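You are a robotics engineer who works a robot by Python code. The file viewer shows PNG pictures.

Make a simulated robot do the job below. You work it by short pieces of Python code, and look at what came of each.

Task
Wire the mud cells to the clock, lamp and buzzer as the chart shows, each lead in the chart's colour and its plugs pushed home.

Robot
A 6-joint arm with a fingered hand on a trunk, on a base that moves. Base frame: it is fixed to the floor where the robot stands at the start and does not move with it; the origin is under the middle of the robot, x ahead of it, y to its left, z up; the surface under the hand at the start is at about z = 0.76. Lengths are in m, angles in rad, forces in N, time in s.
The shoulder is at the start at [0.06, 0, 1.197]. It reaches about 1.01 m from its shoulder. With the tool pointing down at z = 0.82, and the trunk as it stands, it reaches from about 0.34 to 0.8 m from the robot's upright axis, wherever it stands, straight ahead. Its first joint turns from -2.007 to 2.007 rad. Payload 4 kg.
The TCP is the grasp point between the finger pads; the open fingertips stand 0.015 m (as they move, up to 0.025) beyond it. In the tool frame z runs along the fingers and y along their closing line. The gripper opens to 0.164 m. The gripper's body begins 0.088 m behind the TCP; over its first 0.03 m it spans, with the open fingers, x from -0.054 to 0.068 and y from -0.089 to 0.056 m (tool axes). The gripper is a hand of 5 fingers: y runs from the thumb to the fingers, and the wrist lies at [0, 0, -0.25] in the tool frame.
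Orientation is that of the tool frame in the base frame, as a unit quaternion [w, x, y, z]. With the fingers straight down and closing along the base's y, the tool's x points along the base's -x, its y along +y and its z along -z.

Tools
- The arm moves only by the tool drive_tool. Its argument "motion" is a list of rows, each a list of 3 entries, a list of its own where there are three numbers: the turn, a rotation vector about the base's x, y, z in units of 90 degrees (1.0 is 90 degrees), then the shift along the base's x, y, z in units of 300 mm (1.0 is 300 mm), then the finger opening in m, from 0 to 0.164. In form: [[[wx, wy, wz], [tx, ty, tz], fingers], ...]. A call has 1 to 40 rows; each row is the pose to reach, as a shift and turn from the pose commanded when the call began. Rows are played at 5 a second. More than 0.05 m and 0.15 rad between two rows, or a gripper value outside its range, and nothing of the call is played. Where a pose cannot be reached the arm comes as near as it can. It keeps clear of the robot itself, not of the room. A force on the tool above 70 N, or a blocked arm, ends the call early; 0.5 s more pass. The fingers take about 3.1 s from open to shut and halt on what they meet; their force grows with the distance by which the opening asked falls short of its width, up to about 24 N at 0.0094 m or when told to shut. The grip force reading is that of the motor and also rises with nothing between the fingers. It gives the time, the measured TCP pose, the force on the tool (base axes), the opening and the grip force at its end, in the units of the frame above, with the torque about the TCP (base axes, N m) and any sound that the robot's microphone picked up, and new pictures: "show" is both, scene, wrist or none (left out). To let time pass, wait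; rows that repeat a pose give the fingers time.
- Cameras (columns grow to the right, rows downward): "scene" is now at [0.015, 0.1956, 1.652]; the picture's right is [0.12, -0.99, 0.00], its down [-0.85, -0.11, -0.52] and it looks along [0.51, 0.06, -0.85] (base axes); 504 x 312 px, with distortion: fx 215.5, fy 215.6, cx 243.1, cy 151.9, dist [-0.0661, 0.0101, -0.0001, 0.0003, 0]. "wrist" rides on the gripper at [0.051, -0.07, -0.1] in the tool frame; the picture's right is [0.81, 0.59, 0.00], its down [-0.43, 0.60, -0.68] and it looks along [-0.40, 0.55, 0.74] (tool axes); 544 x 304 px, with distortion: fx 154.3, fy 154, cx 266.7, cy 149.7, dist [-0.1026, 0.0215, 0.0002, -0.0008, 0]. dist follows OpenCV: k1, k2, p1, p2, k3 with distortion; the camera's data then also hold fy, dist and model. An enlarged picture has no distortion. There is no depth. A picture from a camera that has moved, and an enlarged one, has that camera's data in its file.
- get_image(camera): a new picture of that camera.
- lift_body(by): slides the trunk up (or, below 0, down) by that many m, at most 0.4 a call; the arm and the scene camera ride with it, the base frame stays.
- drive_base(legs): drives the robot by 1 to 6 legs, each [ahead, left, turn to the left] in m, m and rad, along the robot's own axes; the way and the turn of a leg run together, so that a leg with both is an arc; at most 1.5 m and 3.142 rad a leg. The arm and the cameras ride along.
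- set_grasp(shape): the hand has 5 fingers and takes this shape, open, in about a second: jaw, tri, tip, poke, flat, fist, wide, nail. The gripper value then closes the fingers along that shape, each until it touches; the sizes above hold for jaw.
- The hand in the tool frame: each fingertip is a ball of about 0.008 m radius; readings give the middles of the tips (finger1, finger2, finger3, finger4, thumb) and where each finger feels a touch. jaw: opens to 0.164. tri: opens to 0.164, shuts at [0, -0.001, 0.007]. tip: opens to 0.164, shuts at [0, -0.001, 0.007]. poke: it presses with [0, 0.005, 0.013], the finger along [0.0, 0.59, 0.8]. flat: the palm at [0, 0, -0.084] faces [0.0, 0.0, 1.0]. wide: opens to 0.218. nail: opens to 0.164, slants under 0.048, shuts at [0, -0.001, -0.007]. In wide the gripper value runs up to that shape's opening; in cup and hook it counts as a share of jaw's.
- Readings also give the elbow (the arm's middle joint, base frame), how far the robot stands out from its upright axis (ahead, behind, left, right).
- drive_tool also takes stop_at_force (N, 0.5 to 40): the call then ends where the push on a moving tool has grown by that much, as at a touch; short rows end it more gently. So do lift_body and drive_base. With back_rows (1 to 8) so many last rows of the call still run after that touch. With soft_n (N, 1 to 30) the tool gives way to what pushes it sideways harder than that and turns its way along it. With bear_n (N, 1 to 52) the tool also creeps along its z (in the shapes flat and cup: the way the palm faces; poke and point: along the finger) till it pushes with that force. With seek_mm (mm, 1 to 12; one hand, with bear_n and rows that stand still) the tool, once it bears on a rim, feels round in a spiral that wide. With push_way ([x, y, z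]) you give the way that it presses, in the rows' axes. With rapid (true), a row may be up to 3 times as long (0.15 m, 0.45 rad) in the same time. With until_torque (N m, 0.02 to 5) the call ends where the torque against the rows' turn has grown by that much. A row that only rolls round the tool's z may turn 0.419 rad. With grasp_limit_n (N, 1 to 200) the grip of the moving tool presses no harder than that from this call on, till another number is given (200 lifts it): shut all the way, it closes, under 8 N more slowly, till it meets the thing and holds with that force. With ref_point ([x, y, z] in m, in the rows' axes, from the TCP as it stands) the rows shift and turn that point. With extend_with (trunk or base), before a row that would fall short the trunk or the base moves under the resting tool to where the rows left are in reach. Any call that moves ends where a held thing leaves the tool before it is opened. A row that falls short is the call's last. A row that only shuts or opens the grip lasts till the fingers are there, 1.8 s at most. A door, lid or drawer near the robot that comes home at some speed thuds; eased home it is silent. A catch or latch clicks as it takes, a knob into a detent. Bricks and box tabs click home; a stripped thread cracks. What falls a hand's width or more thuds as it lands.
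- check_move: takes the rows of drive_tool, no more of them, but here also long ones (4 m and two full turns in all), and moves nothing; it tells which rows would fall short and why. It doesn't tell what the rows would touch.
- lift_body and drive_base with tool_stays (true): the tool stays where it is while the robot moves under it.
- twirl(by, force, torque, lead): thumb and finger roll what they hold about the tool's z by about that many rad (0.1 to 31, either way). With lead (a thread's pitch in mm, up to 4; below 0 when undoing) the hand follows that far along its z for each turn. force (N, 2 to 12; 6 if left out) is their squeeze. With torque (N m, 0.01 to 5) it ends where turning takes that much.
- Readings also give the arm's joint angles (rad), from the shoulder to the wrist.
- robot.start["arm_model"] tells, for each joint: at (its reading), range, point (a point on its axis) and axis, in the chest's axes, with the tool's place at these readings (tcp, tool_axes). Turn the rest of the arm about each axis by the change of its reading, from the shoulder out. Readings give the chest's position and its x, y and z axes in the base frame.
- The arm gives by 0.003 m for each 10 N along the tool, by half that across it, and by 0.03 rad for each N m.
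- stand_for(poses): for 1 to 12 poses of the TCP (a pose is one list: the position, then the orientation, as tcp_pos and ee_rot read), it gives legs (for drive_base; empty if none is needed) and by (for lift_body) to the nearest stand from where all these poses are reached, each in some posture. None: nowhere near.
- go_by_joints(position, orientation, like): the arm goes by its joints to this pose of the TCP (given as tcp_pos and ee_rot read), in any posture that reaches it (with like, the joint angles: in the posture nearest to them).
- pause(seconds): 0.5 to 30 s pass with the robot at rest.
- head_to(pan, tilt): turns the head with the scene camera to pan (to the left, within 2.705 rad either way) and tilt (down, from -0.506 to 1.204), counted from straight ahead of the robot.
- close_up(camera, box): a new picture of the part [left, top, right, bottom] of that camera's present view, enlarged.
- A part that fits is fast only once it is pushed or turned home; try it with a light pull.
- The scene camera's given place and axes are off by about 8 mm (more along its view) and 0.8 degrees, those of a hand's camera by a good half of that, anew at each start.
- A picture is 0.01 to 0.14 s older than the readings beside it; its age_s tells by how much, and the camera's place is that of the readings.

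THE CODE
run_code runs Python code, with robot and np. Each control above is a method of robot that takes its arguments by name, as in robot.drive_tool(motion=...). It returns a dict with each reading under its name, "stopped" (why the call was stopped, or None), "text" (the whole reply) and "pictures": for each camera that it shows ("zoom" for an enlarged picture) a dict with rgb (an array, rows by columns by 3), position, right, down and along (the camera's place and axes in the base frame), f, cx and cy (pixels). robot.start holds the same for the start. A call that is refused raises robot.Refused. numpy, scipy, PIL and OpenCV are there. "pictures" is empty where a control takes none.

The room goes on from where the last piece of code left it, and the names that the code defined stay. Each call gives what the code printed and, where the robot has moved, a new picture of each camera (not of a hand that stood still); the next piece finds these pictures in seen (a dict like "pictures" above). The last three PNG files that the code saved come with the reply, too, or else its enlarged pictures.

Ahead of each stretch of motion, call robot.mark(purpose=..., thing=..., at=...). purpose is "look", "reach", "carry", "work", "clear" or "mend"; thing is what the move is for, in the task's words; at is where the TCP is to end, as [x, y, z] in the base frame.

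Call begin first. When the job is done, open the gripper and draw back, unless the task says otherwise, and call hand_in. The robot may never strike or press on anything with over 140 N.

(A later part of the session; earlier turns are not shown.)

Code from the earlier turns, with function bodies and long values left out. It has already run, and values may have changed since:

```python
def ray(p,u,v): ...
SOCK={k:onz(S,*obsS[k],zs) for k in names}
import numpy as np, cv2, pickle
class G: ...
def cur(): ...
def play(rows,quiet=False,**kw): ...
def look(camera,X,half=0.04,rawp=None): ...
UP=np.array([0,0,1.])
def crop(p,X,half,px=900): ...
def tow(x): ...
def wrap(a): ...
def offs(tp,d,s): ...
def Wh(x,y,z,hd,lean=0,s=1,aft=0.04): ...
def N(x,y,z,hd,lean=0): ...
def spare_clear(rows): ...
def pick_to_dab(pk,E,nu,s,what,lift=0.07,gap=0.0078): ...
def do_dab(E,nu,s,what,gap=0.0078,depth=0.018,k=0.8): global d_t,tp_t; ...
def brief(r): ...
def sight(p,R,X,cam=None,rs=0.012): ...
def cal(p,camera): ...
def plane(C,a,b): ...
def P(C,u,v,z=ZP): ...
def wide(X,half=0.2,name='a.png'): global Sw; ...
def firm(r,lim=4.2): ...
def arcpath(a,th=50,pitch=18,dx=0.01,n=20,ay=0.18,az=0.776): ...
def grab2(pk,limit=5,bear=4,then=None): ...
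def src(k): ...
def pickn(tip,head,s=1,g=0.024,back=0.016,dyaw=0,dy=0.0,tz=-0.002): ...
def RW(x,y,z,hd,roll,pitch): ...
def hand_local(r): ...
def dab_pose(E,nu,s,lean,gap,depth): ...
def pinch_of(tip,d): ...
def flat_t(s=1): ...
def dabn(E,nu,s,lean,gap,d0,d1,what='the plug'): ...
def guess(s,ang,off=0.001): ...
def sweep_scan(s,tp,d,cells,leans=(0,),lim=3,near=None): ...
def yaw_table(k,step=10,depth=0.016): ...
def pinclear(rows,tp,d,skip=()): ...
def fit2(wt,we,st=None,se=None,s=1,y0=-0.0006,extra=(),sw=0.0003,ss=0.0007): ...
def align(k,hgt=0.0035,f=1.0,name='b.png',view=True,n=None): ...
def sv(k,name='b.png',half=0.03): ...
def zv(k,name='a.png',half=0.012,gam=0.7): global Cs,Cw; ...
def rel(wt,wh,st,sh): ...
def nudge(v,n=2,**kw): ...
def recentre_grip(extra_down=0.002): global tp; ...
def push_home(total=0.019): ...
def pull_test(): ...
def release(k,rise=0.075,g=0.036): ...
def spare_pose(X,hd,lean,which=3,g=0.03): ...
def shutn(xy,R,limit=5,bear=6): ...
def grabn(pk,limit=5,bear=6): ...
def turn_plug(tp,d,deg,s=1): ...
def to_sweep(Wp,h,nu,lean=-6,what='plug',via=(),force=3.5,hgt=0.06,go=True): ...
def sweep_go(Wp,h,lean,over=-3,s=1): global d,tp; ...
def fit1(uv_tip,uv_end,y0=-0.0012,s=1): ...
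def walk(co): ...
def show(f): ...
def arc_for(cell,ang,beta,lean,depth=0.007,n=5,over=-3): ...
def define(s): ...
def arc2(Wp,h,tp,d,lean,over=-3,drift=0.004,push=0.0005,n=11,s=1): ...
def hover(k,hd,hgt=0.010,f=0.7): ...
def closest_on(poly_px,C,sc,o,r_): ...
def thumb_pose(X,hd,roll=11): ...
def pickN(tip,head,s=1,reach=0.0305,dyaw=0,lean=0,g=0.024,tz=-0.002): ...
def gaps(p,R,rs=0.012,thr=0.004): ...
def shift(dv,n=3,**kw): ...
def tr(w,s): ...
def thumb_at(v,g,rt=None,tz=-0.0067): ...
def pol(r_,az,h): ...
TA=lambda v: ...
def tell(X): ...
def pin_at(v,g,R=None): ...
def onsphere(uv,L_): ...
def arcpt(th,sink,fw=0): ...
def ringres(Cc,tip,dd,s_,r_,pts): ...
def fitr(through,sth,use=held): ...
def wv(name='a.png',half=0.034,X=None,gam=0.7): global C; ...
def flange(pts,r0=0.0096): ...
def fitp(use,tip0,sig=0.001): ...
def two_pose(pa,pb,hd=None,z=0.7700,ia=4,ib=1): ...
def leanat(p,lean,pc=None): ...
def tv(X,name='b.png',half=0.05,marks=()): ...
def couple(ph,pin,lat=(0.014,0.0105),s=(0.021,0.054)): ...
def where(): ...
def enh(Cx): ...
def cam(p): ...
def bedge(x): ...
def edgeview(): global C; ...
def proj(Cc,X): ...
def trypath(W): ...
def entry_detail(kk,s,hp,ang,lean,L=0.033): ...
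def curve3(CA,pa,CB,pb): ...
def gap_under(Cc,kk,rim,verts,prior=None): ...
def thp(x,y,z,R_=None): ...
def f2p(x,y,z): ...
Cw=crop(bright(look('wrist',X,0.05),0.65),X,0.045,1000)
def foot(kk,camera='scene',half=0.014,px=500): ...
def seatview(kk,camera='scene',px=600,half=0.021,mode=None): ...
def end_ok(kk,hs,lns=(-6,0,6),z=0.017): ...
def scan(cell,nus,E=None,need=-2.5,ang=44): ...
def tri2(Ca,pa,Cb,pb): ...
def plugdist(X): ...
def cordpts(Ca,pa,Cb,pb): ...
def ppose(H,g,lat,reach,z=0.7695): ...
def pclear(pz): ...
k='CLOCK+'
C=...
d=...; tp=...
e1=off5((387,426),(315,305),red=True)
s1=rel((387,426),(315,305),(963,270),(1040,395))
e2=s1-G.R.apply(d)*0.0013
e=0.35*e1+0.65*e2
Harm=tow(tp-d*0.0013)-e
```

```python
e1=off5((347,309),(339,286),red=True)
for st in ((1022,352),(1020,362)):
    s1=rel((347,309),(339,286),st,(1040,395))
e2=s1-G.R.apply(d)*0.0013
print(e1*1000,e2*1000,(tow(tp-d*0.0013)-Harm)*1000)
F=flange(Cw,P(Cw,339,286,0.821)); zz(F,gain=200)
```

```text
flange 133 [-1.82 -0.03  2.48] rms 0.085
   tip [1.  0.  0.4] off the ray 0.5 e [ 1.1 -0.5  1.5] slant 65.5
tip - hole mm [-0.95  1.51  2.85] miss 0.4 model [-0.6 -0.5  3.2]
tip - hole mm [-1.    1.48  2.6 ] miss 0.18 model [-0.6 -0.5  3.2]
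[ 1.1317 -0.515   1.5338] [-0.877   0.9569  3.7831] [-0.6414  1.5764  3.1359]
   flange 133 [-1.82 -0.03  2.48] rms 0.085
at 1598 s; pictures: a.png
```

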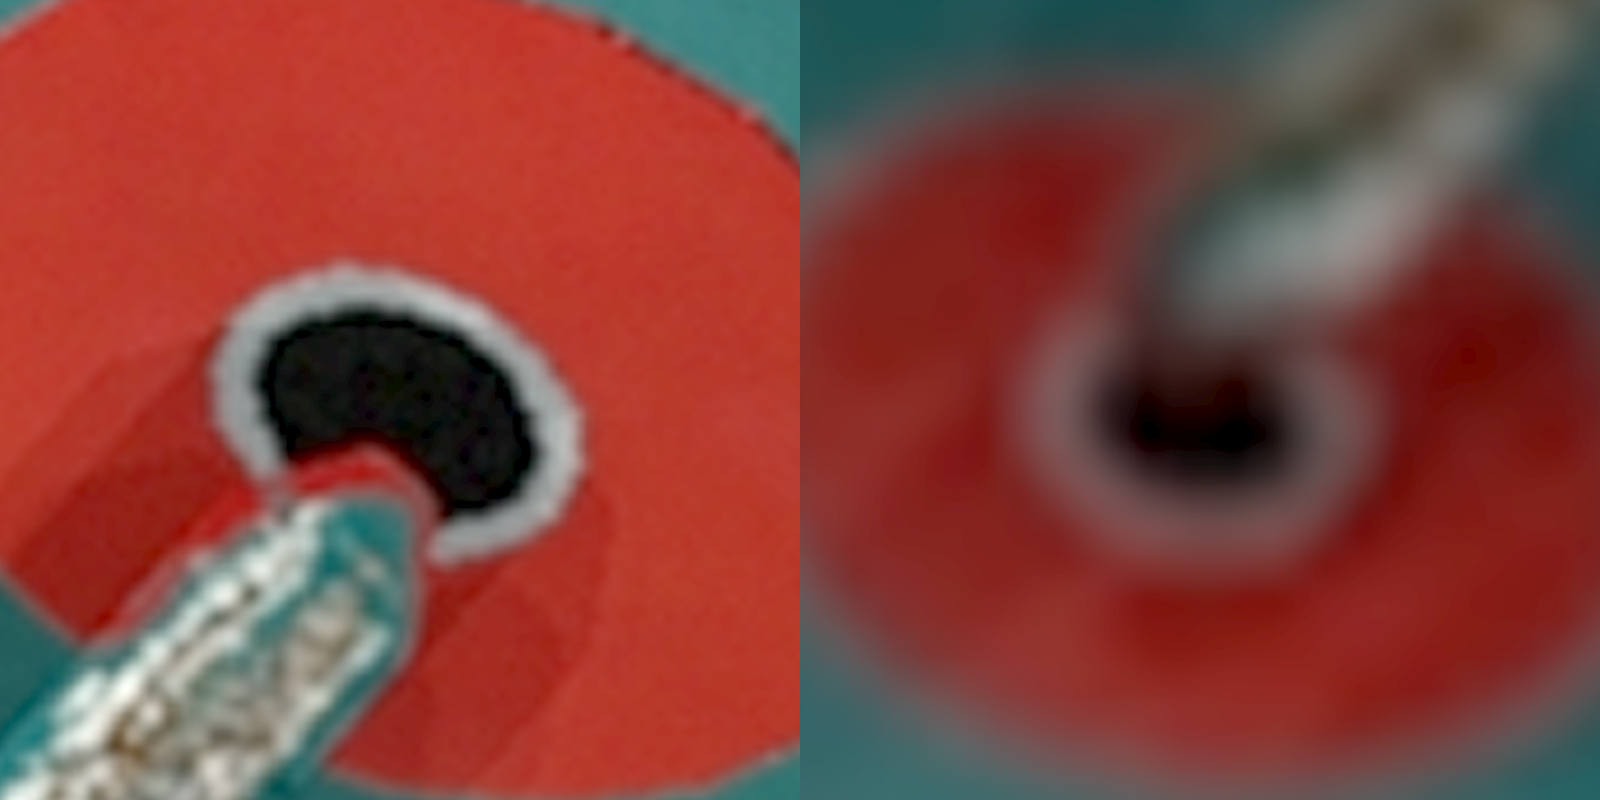

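```python
e=0.33*e1+0.67*e2
Harm=tow(tp-d*0.0013)-e
r=down5(e,'second plug of the red lead',z=-0.0014,fwd=0)
F=flange(Cw,P(Cw,339,286,0.821)); zz(F,name='c.png',gain=200)
```

```text
1599.0  tcp [0.7054, 0.3695, 0.8455] F [0.6, 0.3, 0.2] gap 0.0127 4.9 touch [None, [0.0066, 0.005, -0.0034], [-0.0065, 0.005, -0.0092], None, [-0.0007, -0.0081, -0.0067]]  j [-0.22, 0.75, 1.45, -0.58, 1.02, 0.34]
    off target mm [1.7 1.8 0. ] deg [0.02 0.05 0.06]
    [-0.08, -0.11, 0.63] by the arm [ 0.8  0.2 -1.6]
   flange 90 [-1.15  0.64  2.61] rms 0.055
at 1599 s; pictures: scene, wrist, a.png, b.png, c.png
```

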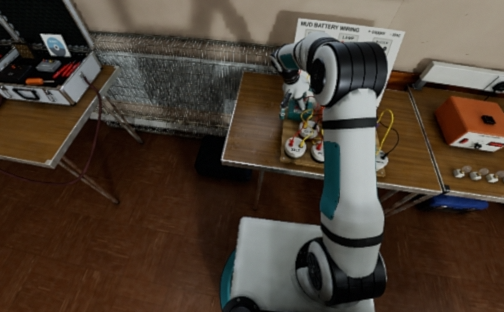

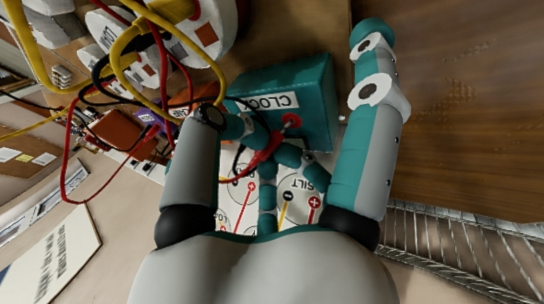

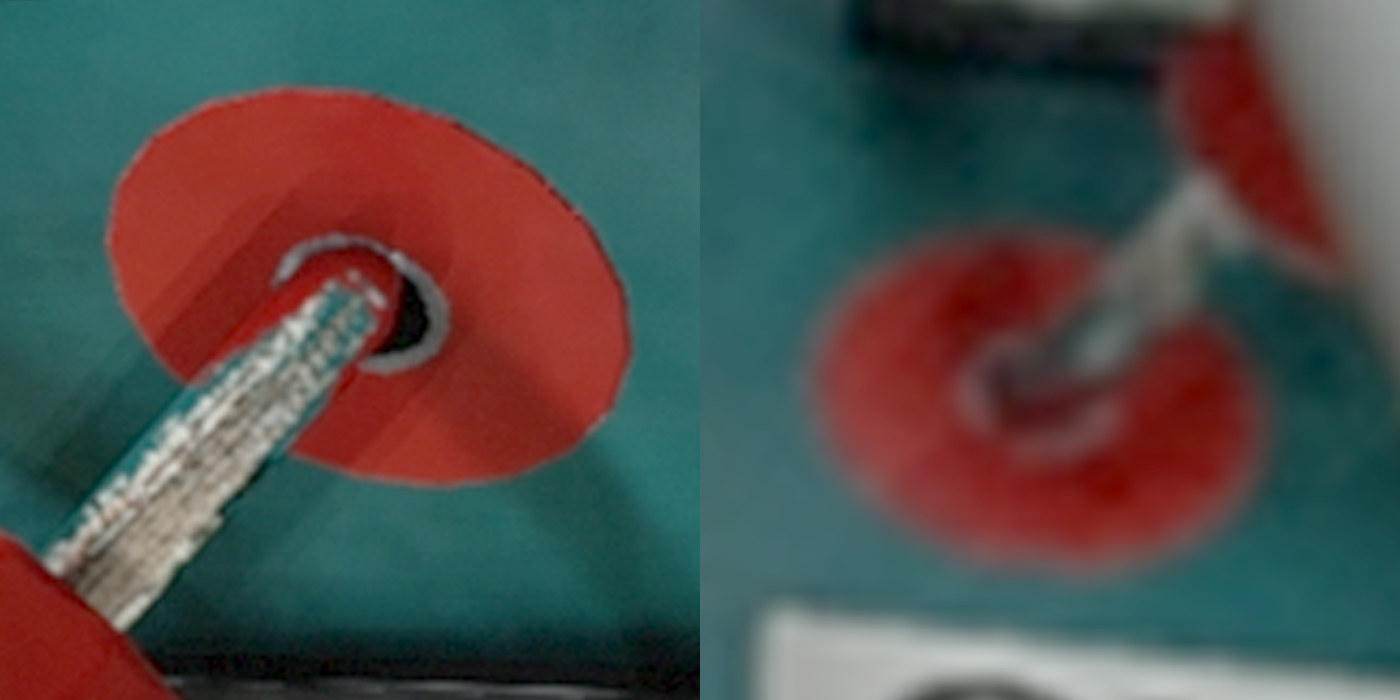

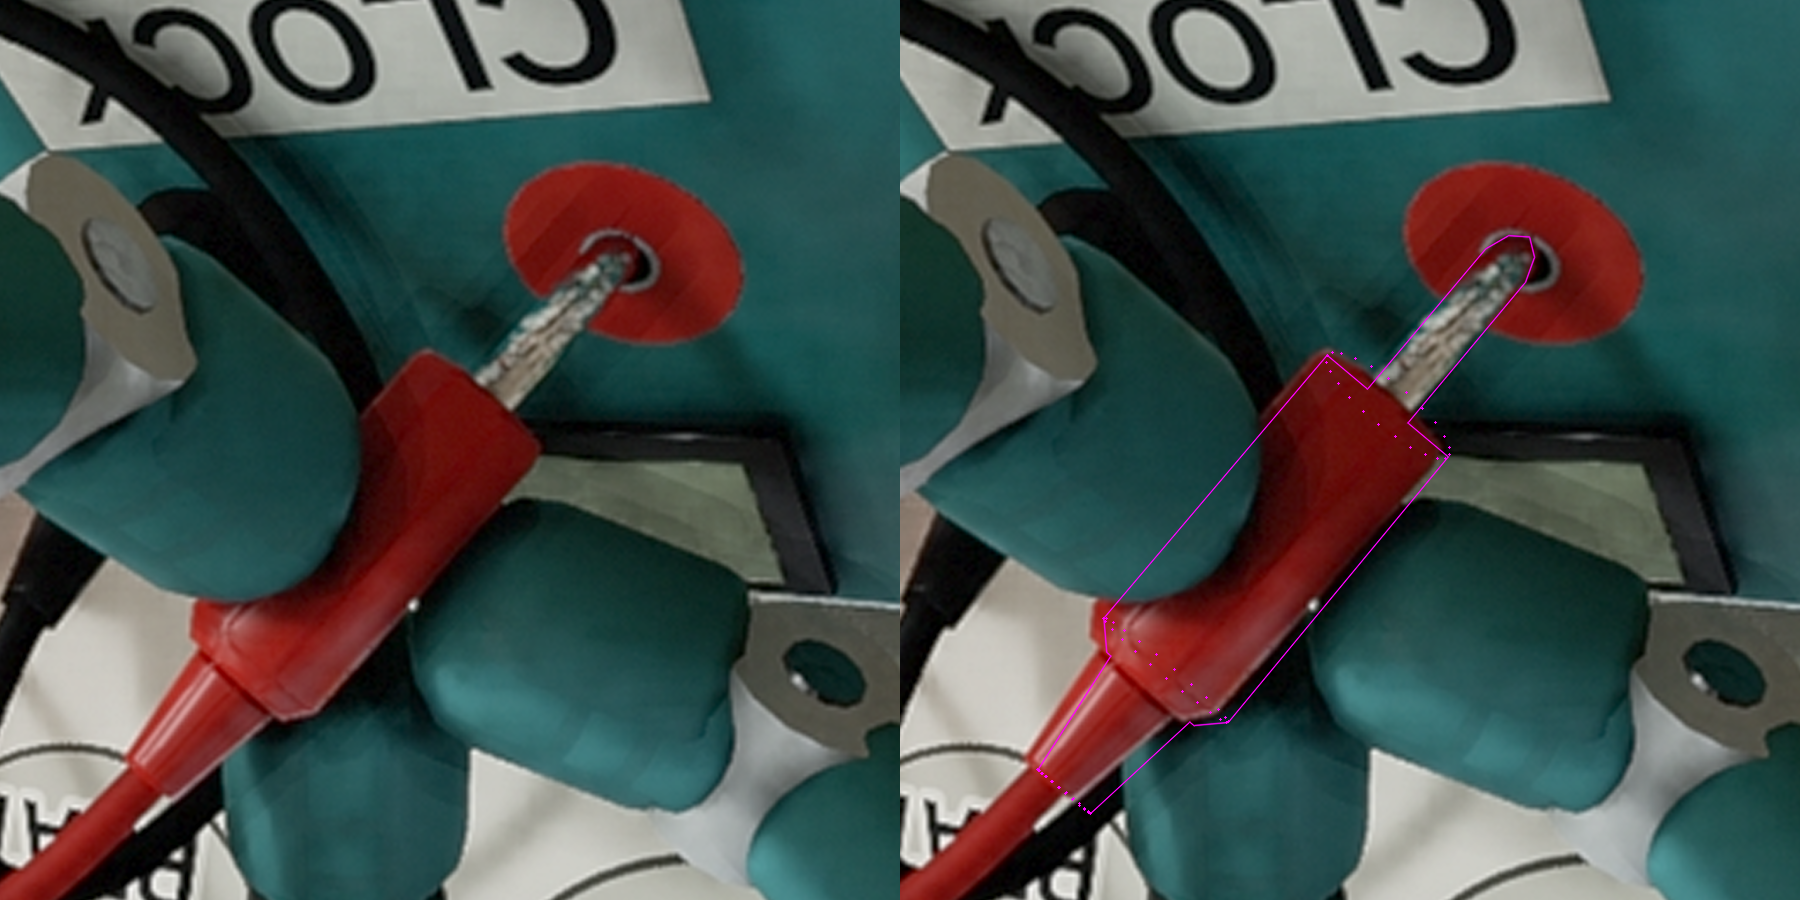

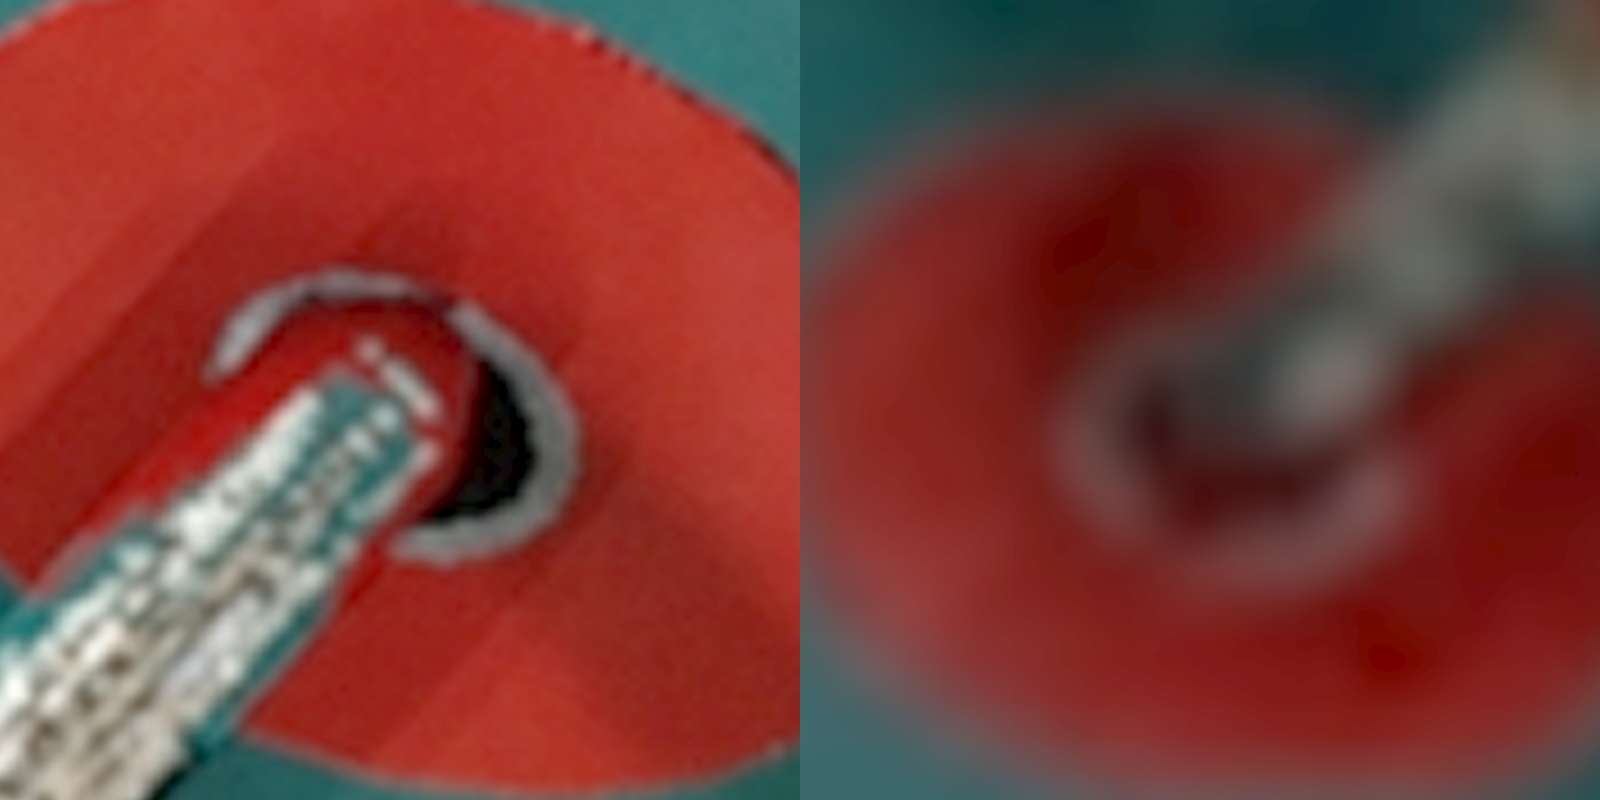

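```python
Lz=look('wrist',F,0.012); Cz=crop(Lz,F,0.0065,800)
o,dr=ray(Cz,452,305); o2,dr2=ray(Cz,395,415)
Hw=P(Cz,395,415,0.821)
for z_ in (0,0.0005,0.001,0.002):
    print(z_,((P(Cz,452,305,0.821+z_)-Hw)*1000).round(2),'nose centre',((P(Cz,400,368,0.821+z_+0.0012)-Hw)*1000).round(2))
for st in ((1012,412),(1018,420),(1008,402)):
    rel((390,252),(362,303),st,(1040,395))
print(G.R.apply(d))
```

```text
0 [-2.36  1.85  0.  ] nose centre [-2.15  1.24  1.2 ]
0.0005 [-2.82  2.17  0.5 ] nose centre [-2.61  1.57  1.7 ]
0.001 [-3.27  2.49  1.  ] nose centre [-3.07  1.9   2.2 ]
0.002 [-4.17  3.13  2.  ] nose centre [-3.99  2.55  3.2 ]
tip - hole mm [-1.11  1.18 -0.66] miss 0.44 model [ 0.4 -0.8 -1.4]
tip - hole mm [-0.49  0.69 -1.55] miss 0.31 model [ 0.4 -0.8 -1.4]
tip - hole mm [-1.58  1.58  0.13] miss 0.62 model [ 0.4 -0.8 -1.4]
[-0.0965  0.4034 -0.9099]
at 1599 s; pictures: 4905_zoom.png
```

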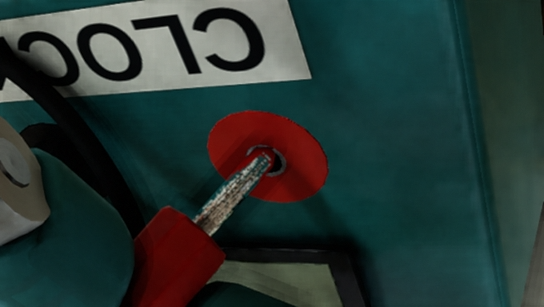

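```python
a=cur(); p0=G.p.copy()
s=np.array([0.0015,-0.0013,0.0]); t=s+np.array([0,0,-0.0018])
robot.mark(purpose='carry',thing='second plug of the red lead into CLOCK+',at=[float(v) for v in G.p+t])
r=play([(a[0]+x,a[1],0.0) for x in (s+UP*0.0002,(s+t)/2,t,t,t)],stop_at_force=3)
print((G.p-p0)*1000,r.get('mean force'))
zv(k,'a.png'); wv('b.png')
F=flange(Cw,P(Cw,350,300,0.821)); zz(F,name='c.png',gain=200)
```

```text
1600.2  tcp [0.7064, 0.3666, 0.8441] F [0.8, -0.3, -0.3] gap 0.0127 5.2 touch [None, [0.006, 0.0046, -0.0041], [-0.0059, 0.0051, -0.0092], None, [-0.0001, -0.0074, -0.0083]]  j [-0.22, 0.76, 1.45, -0.58, 1.02, 0.34]
    off target mm [1.2 0.2 0.4] deg [0.02 0.05 0.06]
[ 1.  -2.9 -1.4] [-0.14, 0.51, 0.41]
   flange 59 [-2.   -0.96  3.01] rms 0.094
at 1600 s; pictures: scene, wrist, a.png, b.png, c.png
```

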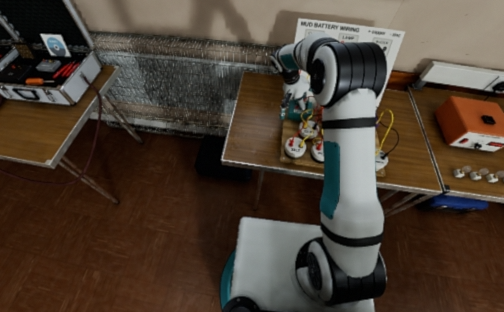

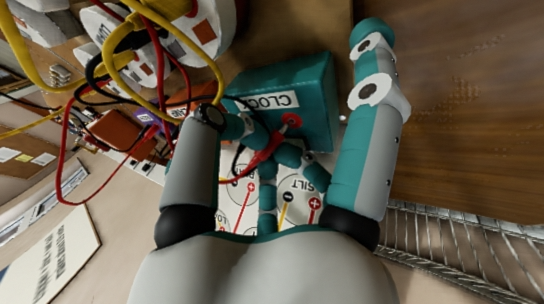

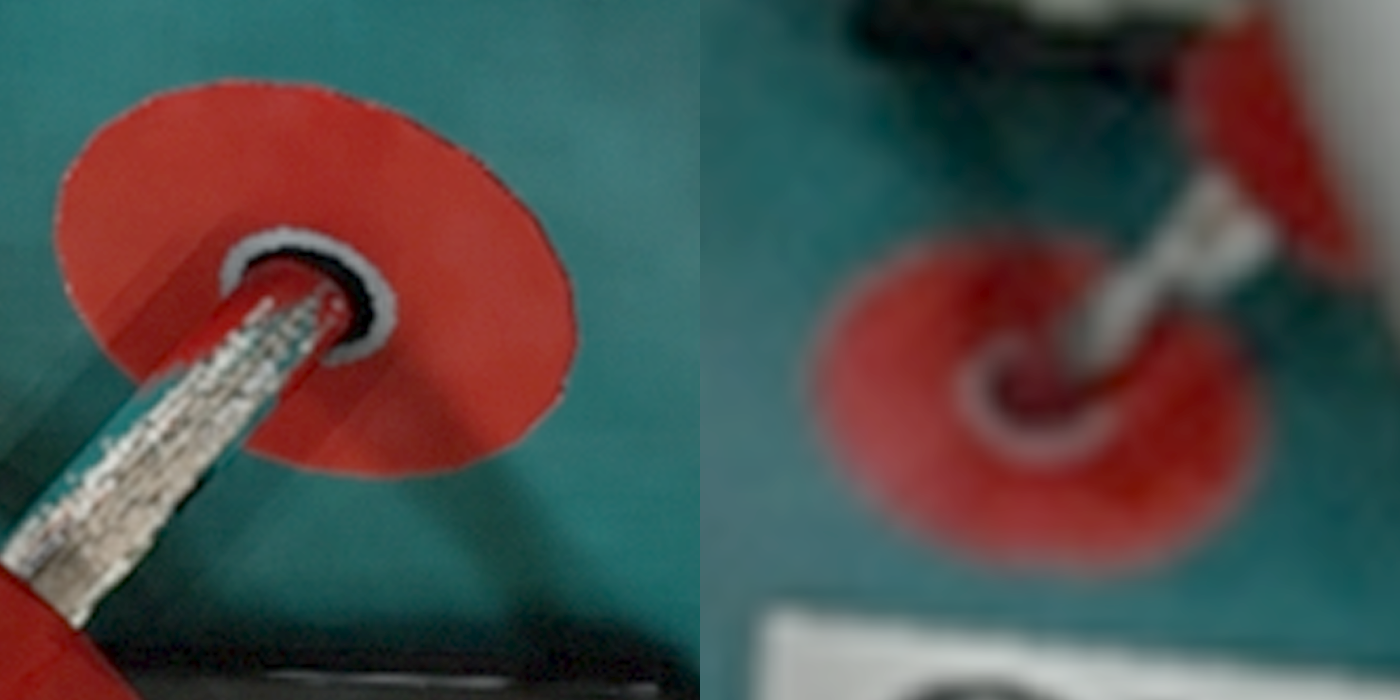

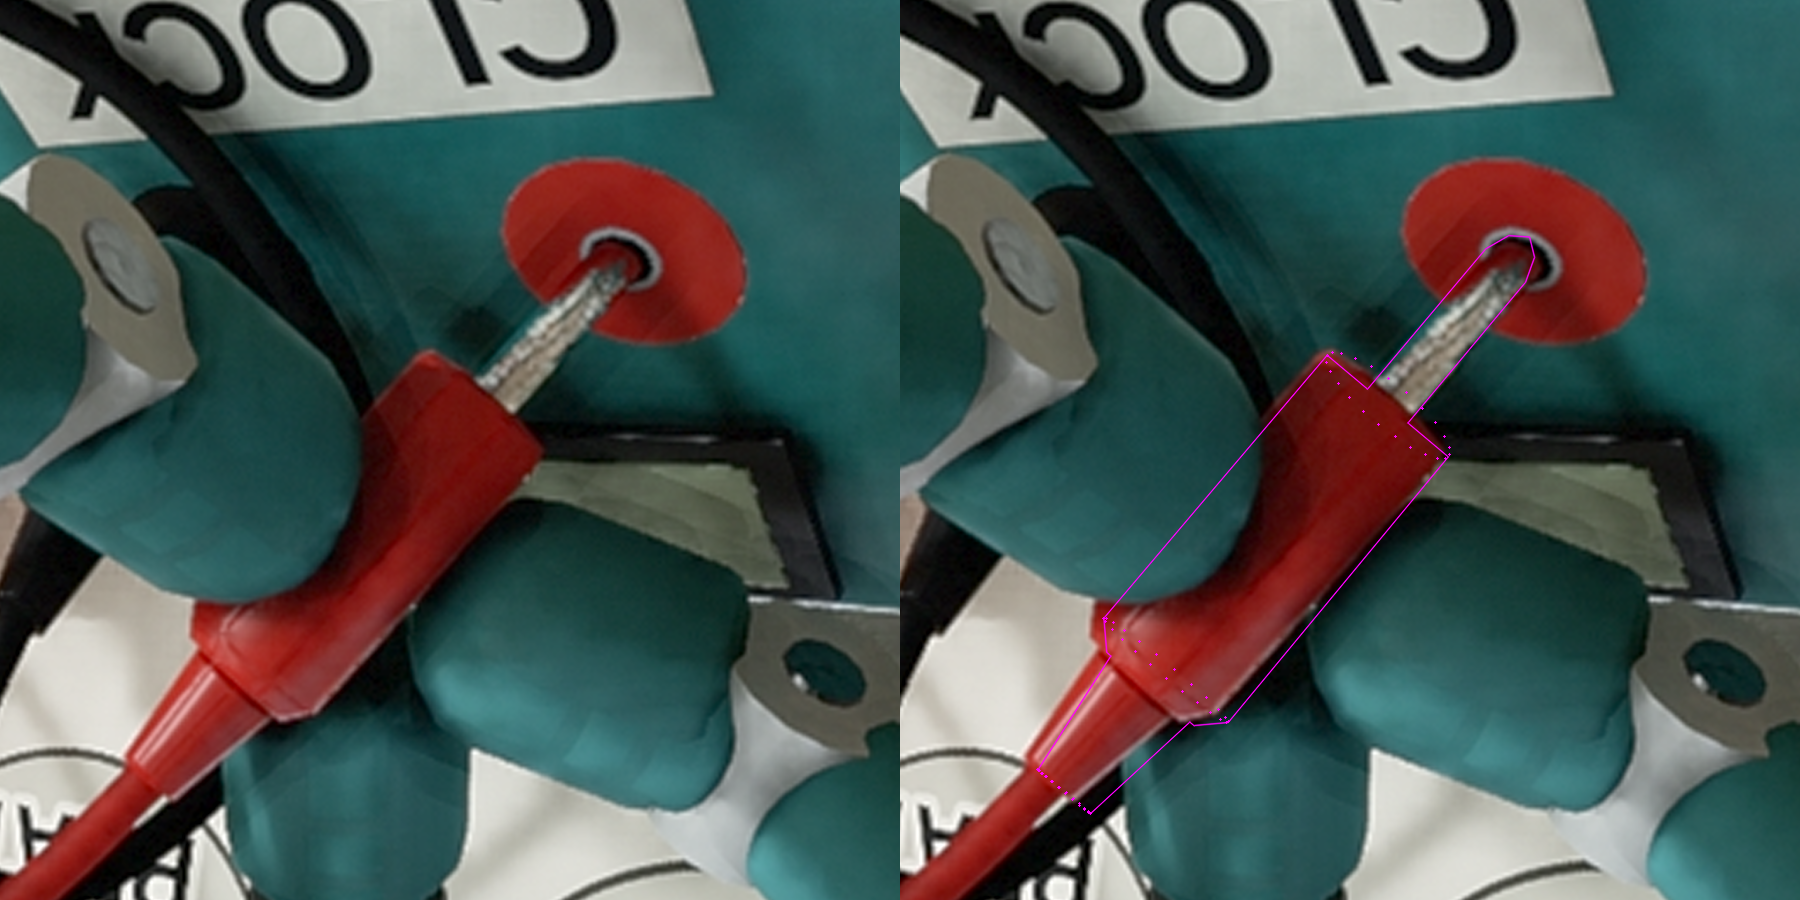

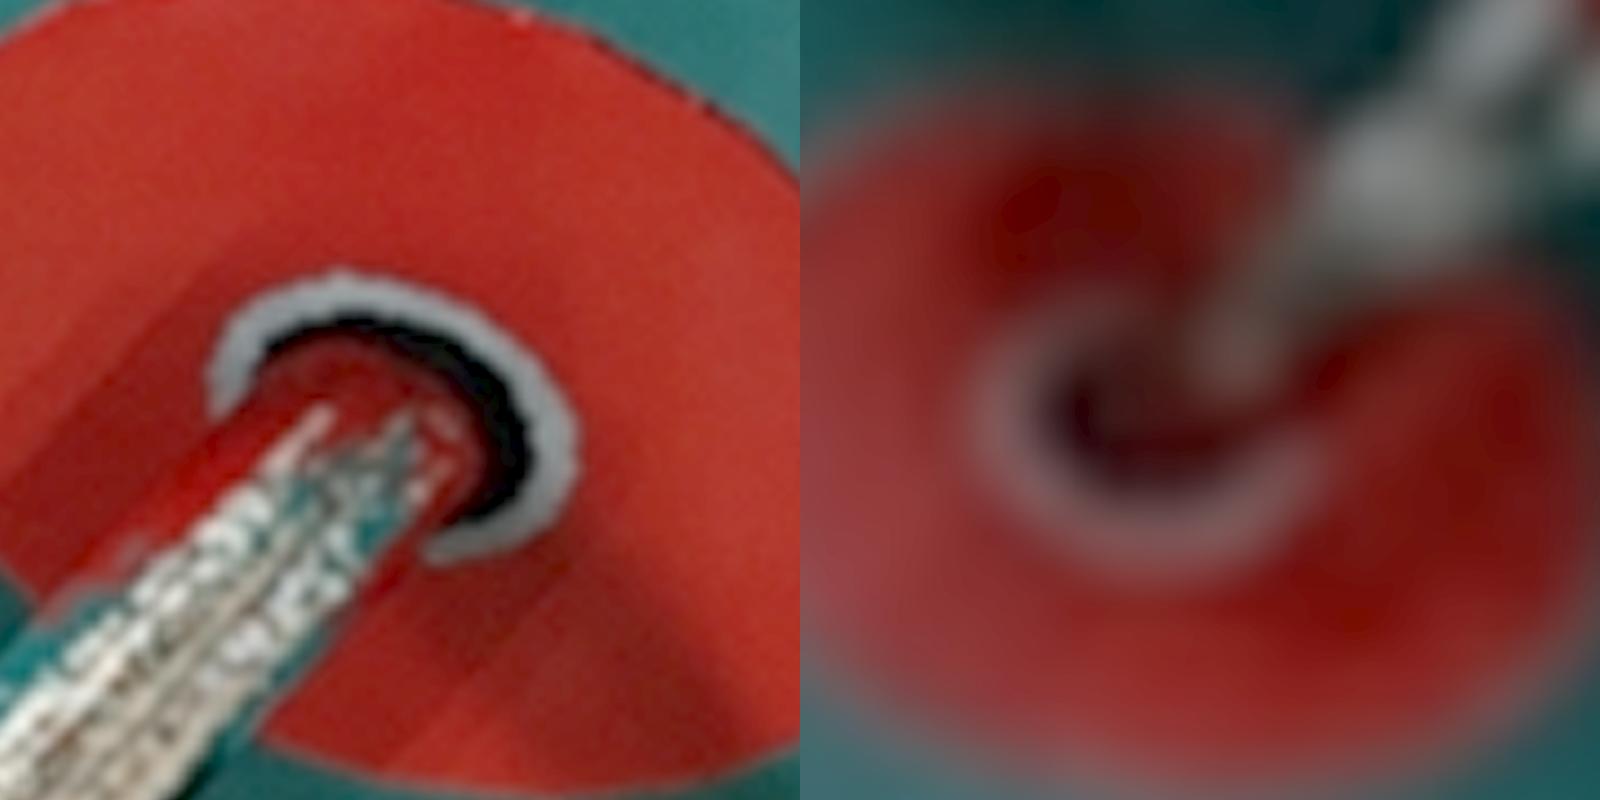

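```python
show(arc_const); show(pinch_of); show(shut_on2); show(press)
print((tow(tp-d*0.0013)-Harm)*1000)
Harm=tow(tp-d*0.0013)-np.array([0,-0.0004,-0.0010])
a=cur()
rows=arc_const(83,z1=-0.005,g=0.0113,base=(a[0],a[1],0.0))
for p_ in rows: print(((p_[0]-a[0])*1000).round(1))
print('pinch-hole',((tow(pinch_of(tp,d))-Harm)*1000).round(1))
```

```text
def arc_const (th1=85, z1=-0.0042, step=4.5, g=0.0, base=None) : if_true base>L40; base; L40: a=cur(); w=G.R.apply(d); u=unit((w*(1, 1, 0))); pc=pinch_of(tp,d); th0=np.degrees(np.arcsin(-w[2])); rho=(np.linalg.norm((tp-pc))-0.0013); MAKE_FUNCTION; SET_FUNCTION_ATTRIBUTE; ax_=<code>; z0=np.interp(th0,(40, 50, 60, 70),(0.0, -0.0006, -0.0015, -0.0022)); rows=[]; L546: for np.linspace(th0,th1,(int(np.ceil(((th1-th0)/step)))+1))[1:]; t=it; f=((t-th0)/(th1-th0)); rows.append(((((a[0]+((UP*(z1-z0))*(f**0.8)))+((u*0.0004)*f))-(rho*(ax_(t)-ax_(th0)))),a[1],g)); >L546; L718: return rows

def pinch_of (tip, d) : return (tip+(d*((np.array([0,0,(G.tz-0.0008)])-tip)@d)))

def shut_on2 (q, dz=0.0, grip=8) : if_false (q[1](>)-0.001)>L116; >L130; L116: L130: dv=(q[0]([min((q[1]+0.001),0.002),(q[1]+0.001),0])+(UP*dz)); a=cur(); c=(tow(np.array([0,-0.001,G.tz]))+dv); p=(a[0]+dv); r=play([(p,a[1],a[2]),(p,a[1],0.0),(p,a[1],0.0)],grasp_limit_n=grip); if_true r.get('touch')>L420; r.get('touch'); L420: t=([None]*5); MAKE_FUNCTION; SET_FUNCTION_ATTRIBUTE; if_true <code>((1, 2, 4)())>L498; print('NOT THREE'); return False; L498: m=np.r_[((Hh-c)[:2],0)]; print('   to the axis',(m*1000).round(1)); L646: for []; U=it; f=U0; z=U1; append (((p+(m*f))-(UP*z)),a[1],0.0); >L646; L706: z=((0.4, 0.0004), (0.8, 0.001), (1, 0.002), (1, 0.003), (1, 0.003)); f=play; r=all((t),stop_at_force=8); if_true r.get('touch')>L782; r.get('touch'); L782: t=([None]*5); MAKE_FUNCTION;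 SET_FUNCTION_ATTRIBUTE; return <code>((1, 2, 4)()); all; z=(t); f=G.R.apply

def press (depth=0.017, lean=0, grip=20, stop=16, side=(0, 0, 0)) : a=cur(); pc=np.array([0,-0.0012,G.tz]); c=(a[0]+a[1].apply(pc)); h=headof(G.R); rows=[(a[0],a[1],0.0)]; n=int(np.ceil((depth/0.0022))); L344: for np.linspace(0,1,(n+1))[1:]; u=it; R=(Rot.from_rotvec((np.cross(UP,hvec(h))*np.radians((lean*min(1,(1.6*u))))))*a[1]); rows.append(((((c-((UP*depth)*u))+(np.array(side)*min(1,(3*u))))-R.apply(pc)),R,0.0)); >L344; L728: L838: for []; v=it; append float(v); >L838; L870: v=rows[-1][0]; ?(purpose=robot.mark,thing='work',at=('push the plug home in '+k.replace('-','−'))); r=play((rows+[rows[-1]]),grasp_limit_n=grip,stop_at_force=stop); print('   tips over the socket',((tow(G.tips)[(slice(None,None),2)]-0.821)*1000).round(1),r.get('mean force')); return r; v=?

[ 1.7859 -2.7288 -2.9592]
[-0.6  2.5 -0. ]
[-1.2  5.1  0.1]
[-1.9  7.7  0. ]
[-2.5 10.4 -0.2]
pinch-hole [  3.4 -14.6  31. ]
at 1600 s; pictures: none, as the robot has not moved
```

```python
r=stand3(83,z1=-0.005,dg=0.0014)
```

```text
0.0113 [(5.2, 'plug CLOCK-', 'tip4', 0), (17.7, 'CLOCK', 'fin1', 3), (28.8, 'board', 'spare0', 0)]
1602.1  tcp [0.7036, 0.3766, 0.8425] F [-0.2, -0.2, 1.1] gap 0.0109 1.0 touch [None, [0.0049, 0.0063, -0.0031], [-0.0045, 0.0066, -0.0094], None, [0.0007, -0.0073, -0.0067]]  j [-0.24, 0.76, 1.45, -0.58, 1.03, 0.35]
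    off target mm [ 0.9 -0.2 -1. ] deg [0.02 0.05 0.06]
    [0.21, 0.19, 1.61] [[0.1068, -0.0347, -0.0059], [0.0063, 0.0119, -0.0069], [-0.0088, 0.0112, -0.008], [-0.1056, -0.0341, -0.0049], [0.0009, -0.0124, -0.0079]]
at 1602 s; pictures: scene, wrist, a.png
```

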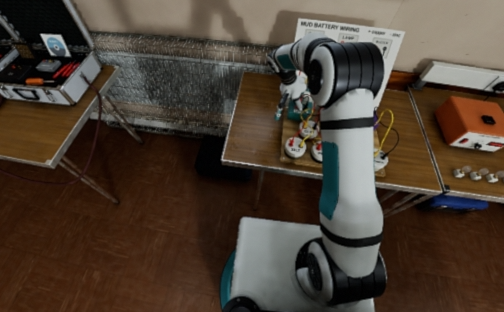

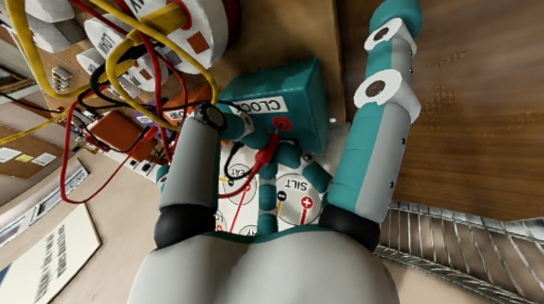

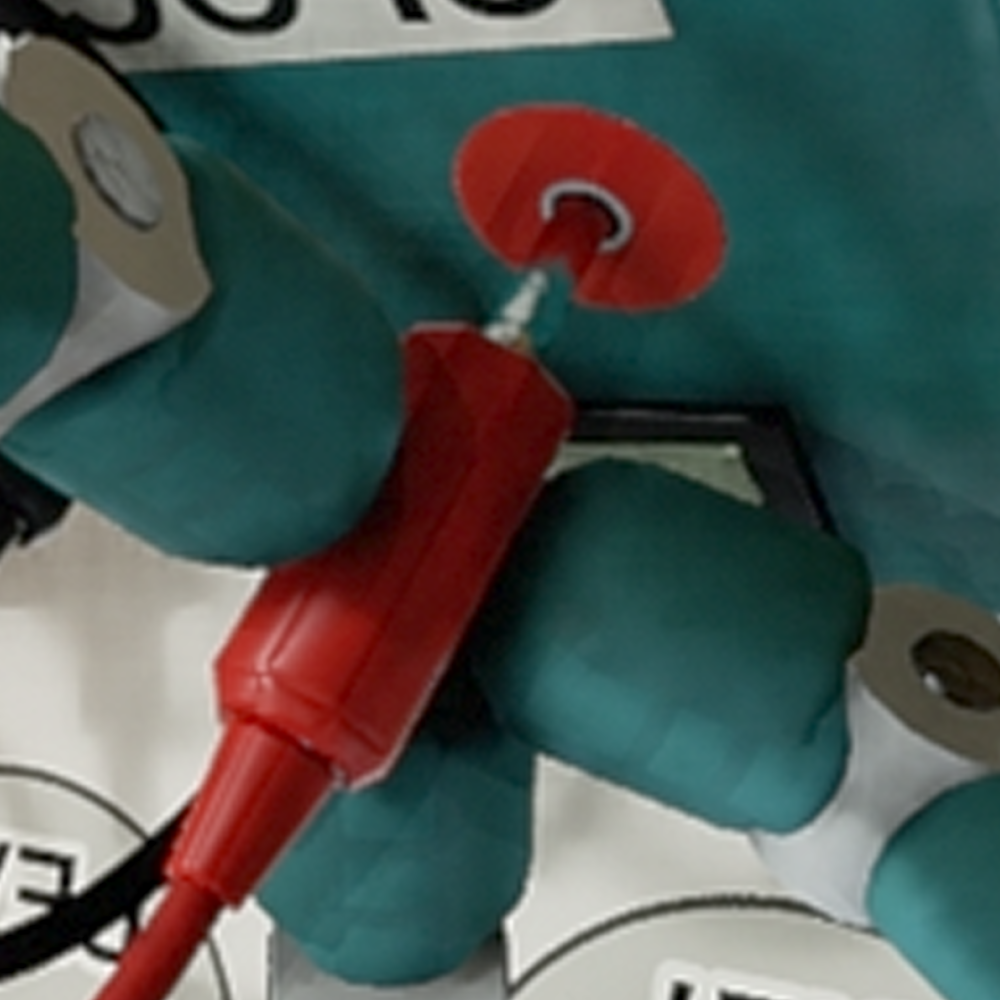

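```python
Hh=flange(C,P(C,587,216,0.821),R=0.0094); Hh2=P(C,587,216,0.821); print((Hh2-SOCK[k])*1000)
Hh=P(C,*proj(C,Hh[None])[0],0.821); print((Hh-SOCK[k])*1000)
rg={'bot':[(573,405),(412,330)],'sh':[(216,668),(390,772)],'bb':[(226,722),(338,778)],'be':[(165,865),(243,903)]}
pa_,ax=fitT(rg,depth=0.004,c0=(0.002,-0.0005,-0.008))
print('pinch centre - hole',((tow(np.array([0,-0.001,G.tz]))-Hh)*1000).round(1))
```

```text
flange 115 [-0.59 -2.68  0.4 ] rms 0.044
[ 0.1636 -3.1325 -0.0477]
[-0.1516 -3.0311 -0.0477]
depth 4.1 lean 9.5 toward -65.0 axis [ 0.07  -0.149  0.986] rms 0.96 [ 0.3  0.2  0.4  1.1  0.7 -0.9  0.9  0.7  1.8 -2.2 -0.5  0.   0.5  0.5] pinch [ 3.5 -2.9 27.6]
pinch centre - hole [ 3.4 -4.8 28.4]
at 1602 s; pictures: b.png
```

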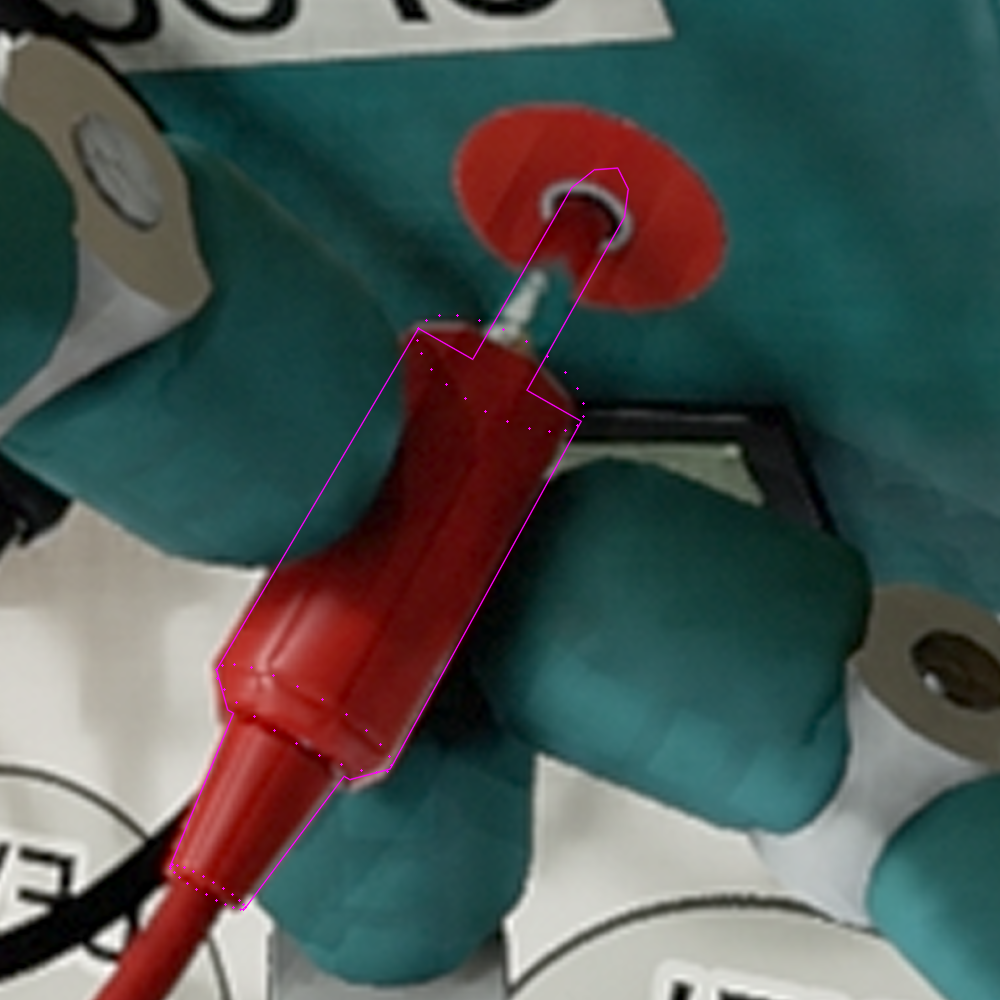

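```python
gq=round(G.cg,4); print(gq)
r=start4((-0.0019,0.0027,0))
```

```text
0.0113
[(10.2, 'CLOCK', 'fin1', 6), (14.9, 'plug CLOCK-', 'tip4', 0), (19.5, 'board', 'spare0', 6)]
1604.6  tcp [0.7022, 0.3804, 0.8375] F [0.0, 0.6, 4.3] gap 0.0103 7.0 touch [None, [0.007, 0.0055, -0.0021], [-0.0038, 0.0047, -0.0105], None, [0.0033, -0.0072, -0.005]]  j [-0.24, 0.77, 1.45, -0.58, 1.02, 0.36]
    off target mm [1.4 0.9 1.5] deg [0.02 0.05 0.06]
[-0.35, 0.5, 3.41] [[0.0962, -0.0309, 0.0021], [0.0068, 0.0121, -0.0077], [-0.007, 0.0095, -0.0074], [-0.0992, -0.0321, 0.0014], [-0.0006, -0.0126, -0.0078]]
at 1605 s; pictures: scene, wrist, a.png
```

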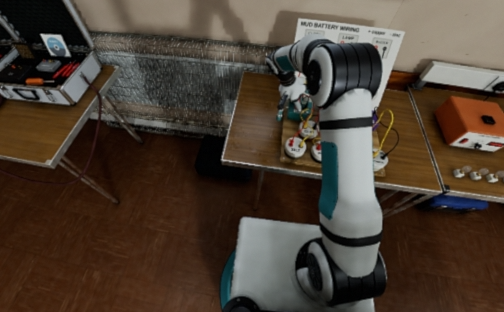

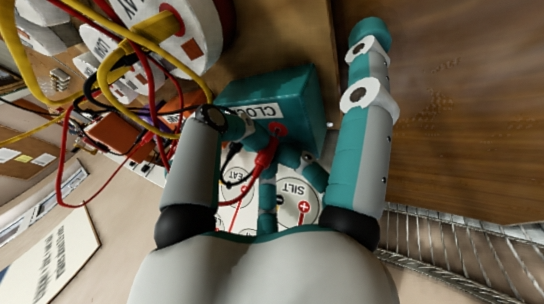

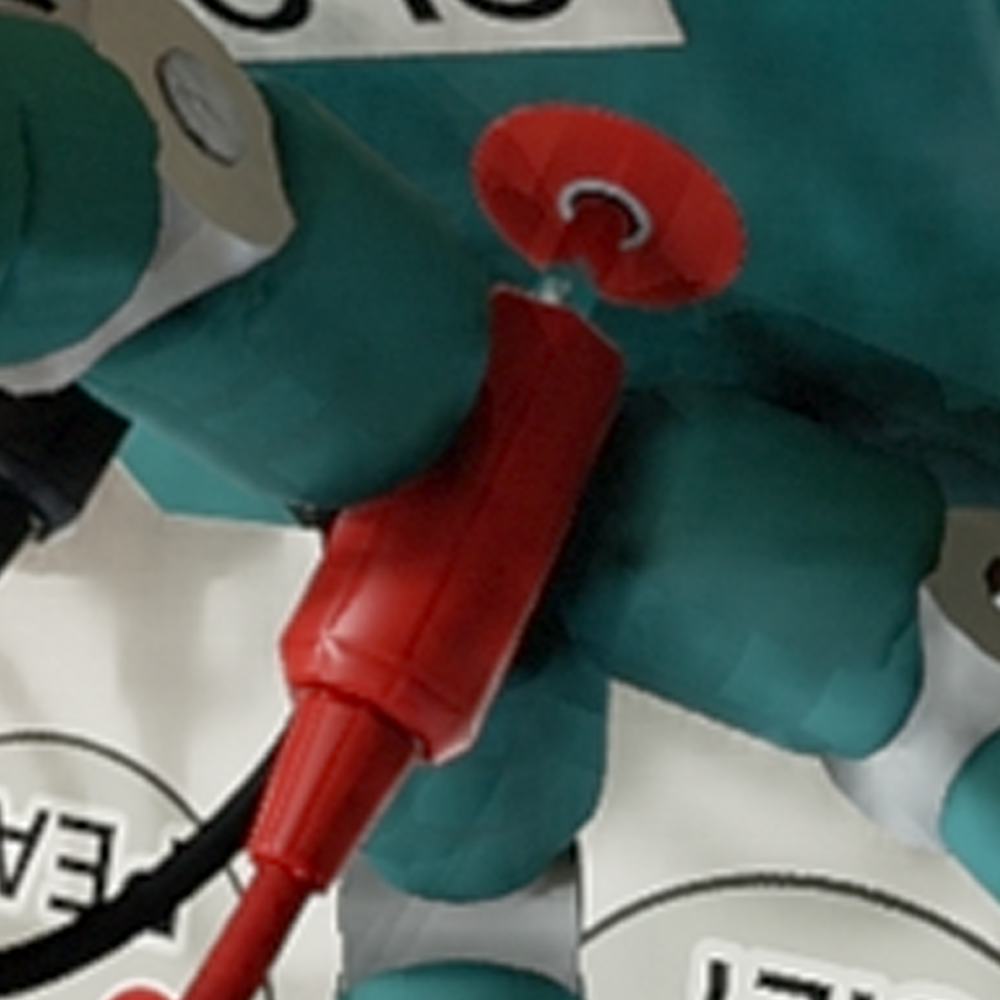

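```python
Hh=flange(C,P(C,605,215,0.821),R=0.0094)
Hh=P(C,*proj(C,Hh[None])[0],0.821); print((Hh-SOCK[k])*1000)
rg={'bot':[(624,360),(494,290)],'sh':[(281,645),(472,742)],'bb':[(296,700),(418,745)],'be':[(248,850),(326,888)]}
pa_,ax=fitT(rg,depth=0.007,c0=(0.003,-0.0005,-0.008))
for hd in (85,92,100,108,116):
  for ln in (4,8):
    print(hd,ln); rows=upright2(hd,28.5,ln,g=0.024,n=6,go=False)
end_scan((85,92,100,108,116),lns=(4,8))
wide(np.array([0.68,0.37,0.85]),0.10,'c.png')
```

```text
flange 92 [-0.92 -1.3   1.2 ] rms 0.076
[ 0.3841 -2.3805 -0.0477]
depth 6.1 lean 2.1 toward -60.0 axis [ 0.018 -0.032  0.999] rms 1.03 [ 0.8  1.3  0.4  1.2  0.2 -1.4  0.2 -0.   2.3 -1.5 -0.1 -0.2  0.2  1.2] pinch [ 1.4  1.1 22.2]
85 4
   from [ 1.5 -1.7 23.2] [(11.2, 'plug CLOCK-', 'tip2', 5), (11.5, 'CLOCK', 'tip1', 0), (23.0, 'plug LAMP+', 'spare3', 2)] [(8.8, 'CLOCK', 'fin1', 0), (17.6, 'plug CLOCK-', 'tip4', 0)]
85 8
   from [ 1.5 -1.7 23.2] [(11.3, 'CLOCK', 'tip1', 0), (11.3, 'plug CLOCK-', 'tip2', 5), (25.5, 'plug LAMP+', 'spare3', 2)] [(8.8, 'CLOCK', 'fin1', 0), (17.6, 'plug CLOCK-', 'tip4', 0)]
92 4
   from [ 1.5 -1.7 23.2] [(11.4, 'CLOCK', 'tip1', 0), (13.7, 'plug CLOCK-', 'tip2', 5), (16.9, 'plug LAMP+', 'spare3', 3)] [(8.8, 'CLOCK', 'fin1', 0), (17.6, 'plug CLOCK-', 'tip4', 0)]
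92 8
   from [ 1.5 -1.7 23.2] [(11.3, 'CLOCK', 'tip1', 0), (13.7, 'plug CLOCK-', 'tip2', 5), (19.2, 'plug LAMP+', 'spare3', 4)] [(8.8, 'CLOCK', 'fin1', 0), (17.6, 'plug CLOCK-', 'tip4', 0)]
100 4
   from [ 1.5 -1.7 23.2] [(7.4, 'plug LAMP+', 'spare3', 5), (11.4, 'CLOCK', 'tip1', 0), (16.4, 'plug CLOCK-', 'tip2', 5)] [(8.8, 'CLOCK', 'fin1', 0), (17.6, 'plug CLOCK-', 'tip4', 0)]
100 8
   from [ 1.5 -1.7 23.2] [(8.3, 'plug LAMP+', 'spare3', 5), (11.2, 'CLOCK', 'tip1', 0), (16.5, 'plug CLOCK-', 'tip2', 5)] [(8.8, 'CLOCK', 'fin1', 0), (17.6, 'plug CLOCK-', 'tip4', 0)]
108 4
   from [ 1.5 -1.7 23.2] [(4.7, 'plug LAMP+', 'spare3', 5), (11.3, 'CLOCK', 'tip1', 0), (16.9, 'plug CLOCK-', 'tip4', 5)] [(8.8, 'CLOCK', 'fin1', 0), (17.6, 'plug CLOCK-', 'tip4', 0)]
108 8
   from [ 1.5 -1.7 23.2] [(5.5, 'plug LAMP+', 'spare3', 5), (11.2, 'CLOCK', 'tip1', 0), (16.9, 'plug CLOCK-', 'tip4', 5)] [(8.8, 'CLOCK', 'fin1', 0), (17.6, 'plug CLOCK-', 'tip4', 0)]
116 4
   from [ 1.5 -1.7 23.2] [(10.9, 'plug LAMP+', 'spare3', 3), (11.2, 'CLOCK', 'tip1', 0), (14.4, 'plug CLOCK-', 'tip4', 5)] [(8.8, 'CLOCK', 'fin1', 0), (17.6, 'plug CLOCK-', 'tip4', 0)]
116 8
   from [ 1.5 -1.7 23.2] [(11.1, 'CLOCK', 'tip1', 0), (12.9, 'plug LAMP+', 'spare3', 4), (14.5, 'plug CLOCK-', 'tip4', 5)] [(8.8, 'CLOCK', 'fin1', 0), (17.6, 'plug CLOCK-', 'tip4', 0)]
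85/+4: 8(CLOCK,tip1) | 85/+8: 8(CLOCK,tip1) | 92/+4: 8(CLOCK,tip1) | 92/+8: 8(CLOCK,tip1) | 100/+4: 8(CLOCK,tip1) | 100/+8: 8(CLOCK,tip1) | 108/+4: 8(CLOCK,tip1) | 108/+8: 8(CLOCK,tip1) | 116/+4: 8(CLOCK,tip1) | 116/+8: 8(CLOCK,tip1)
at 1605 s; pictures: b.png, c.png
```

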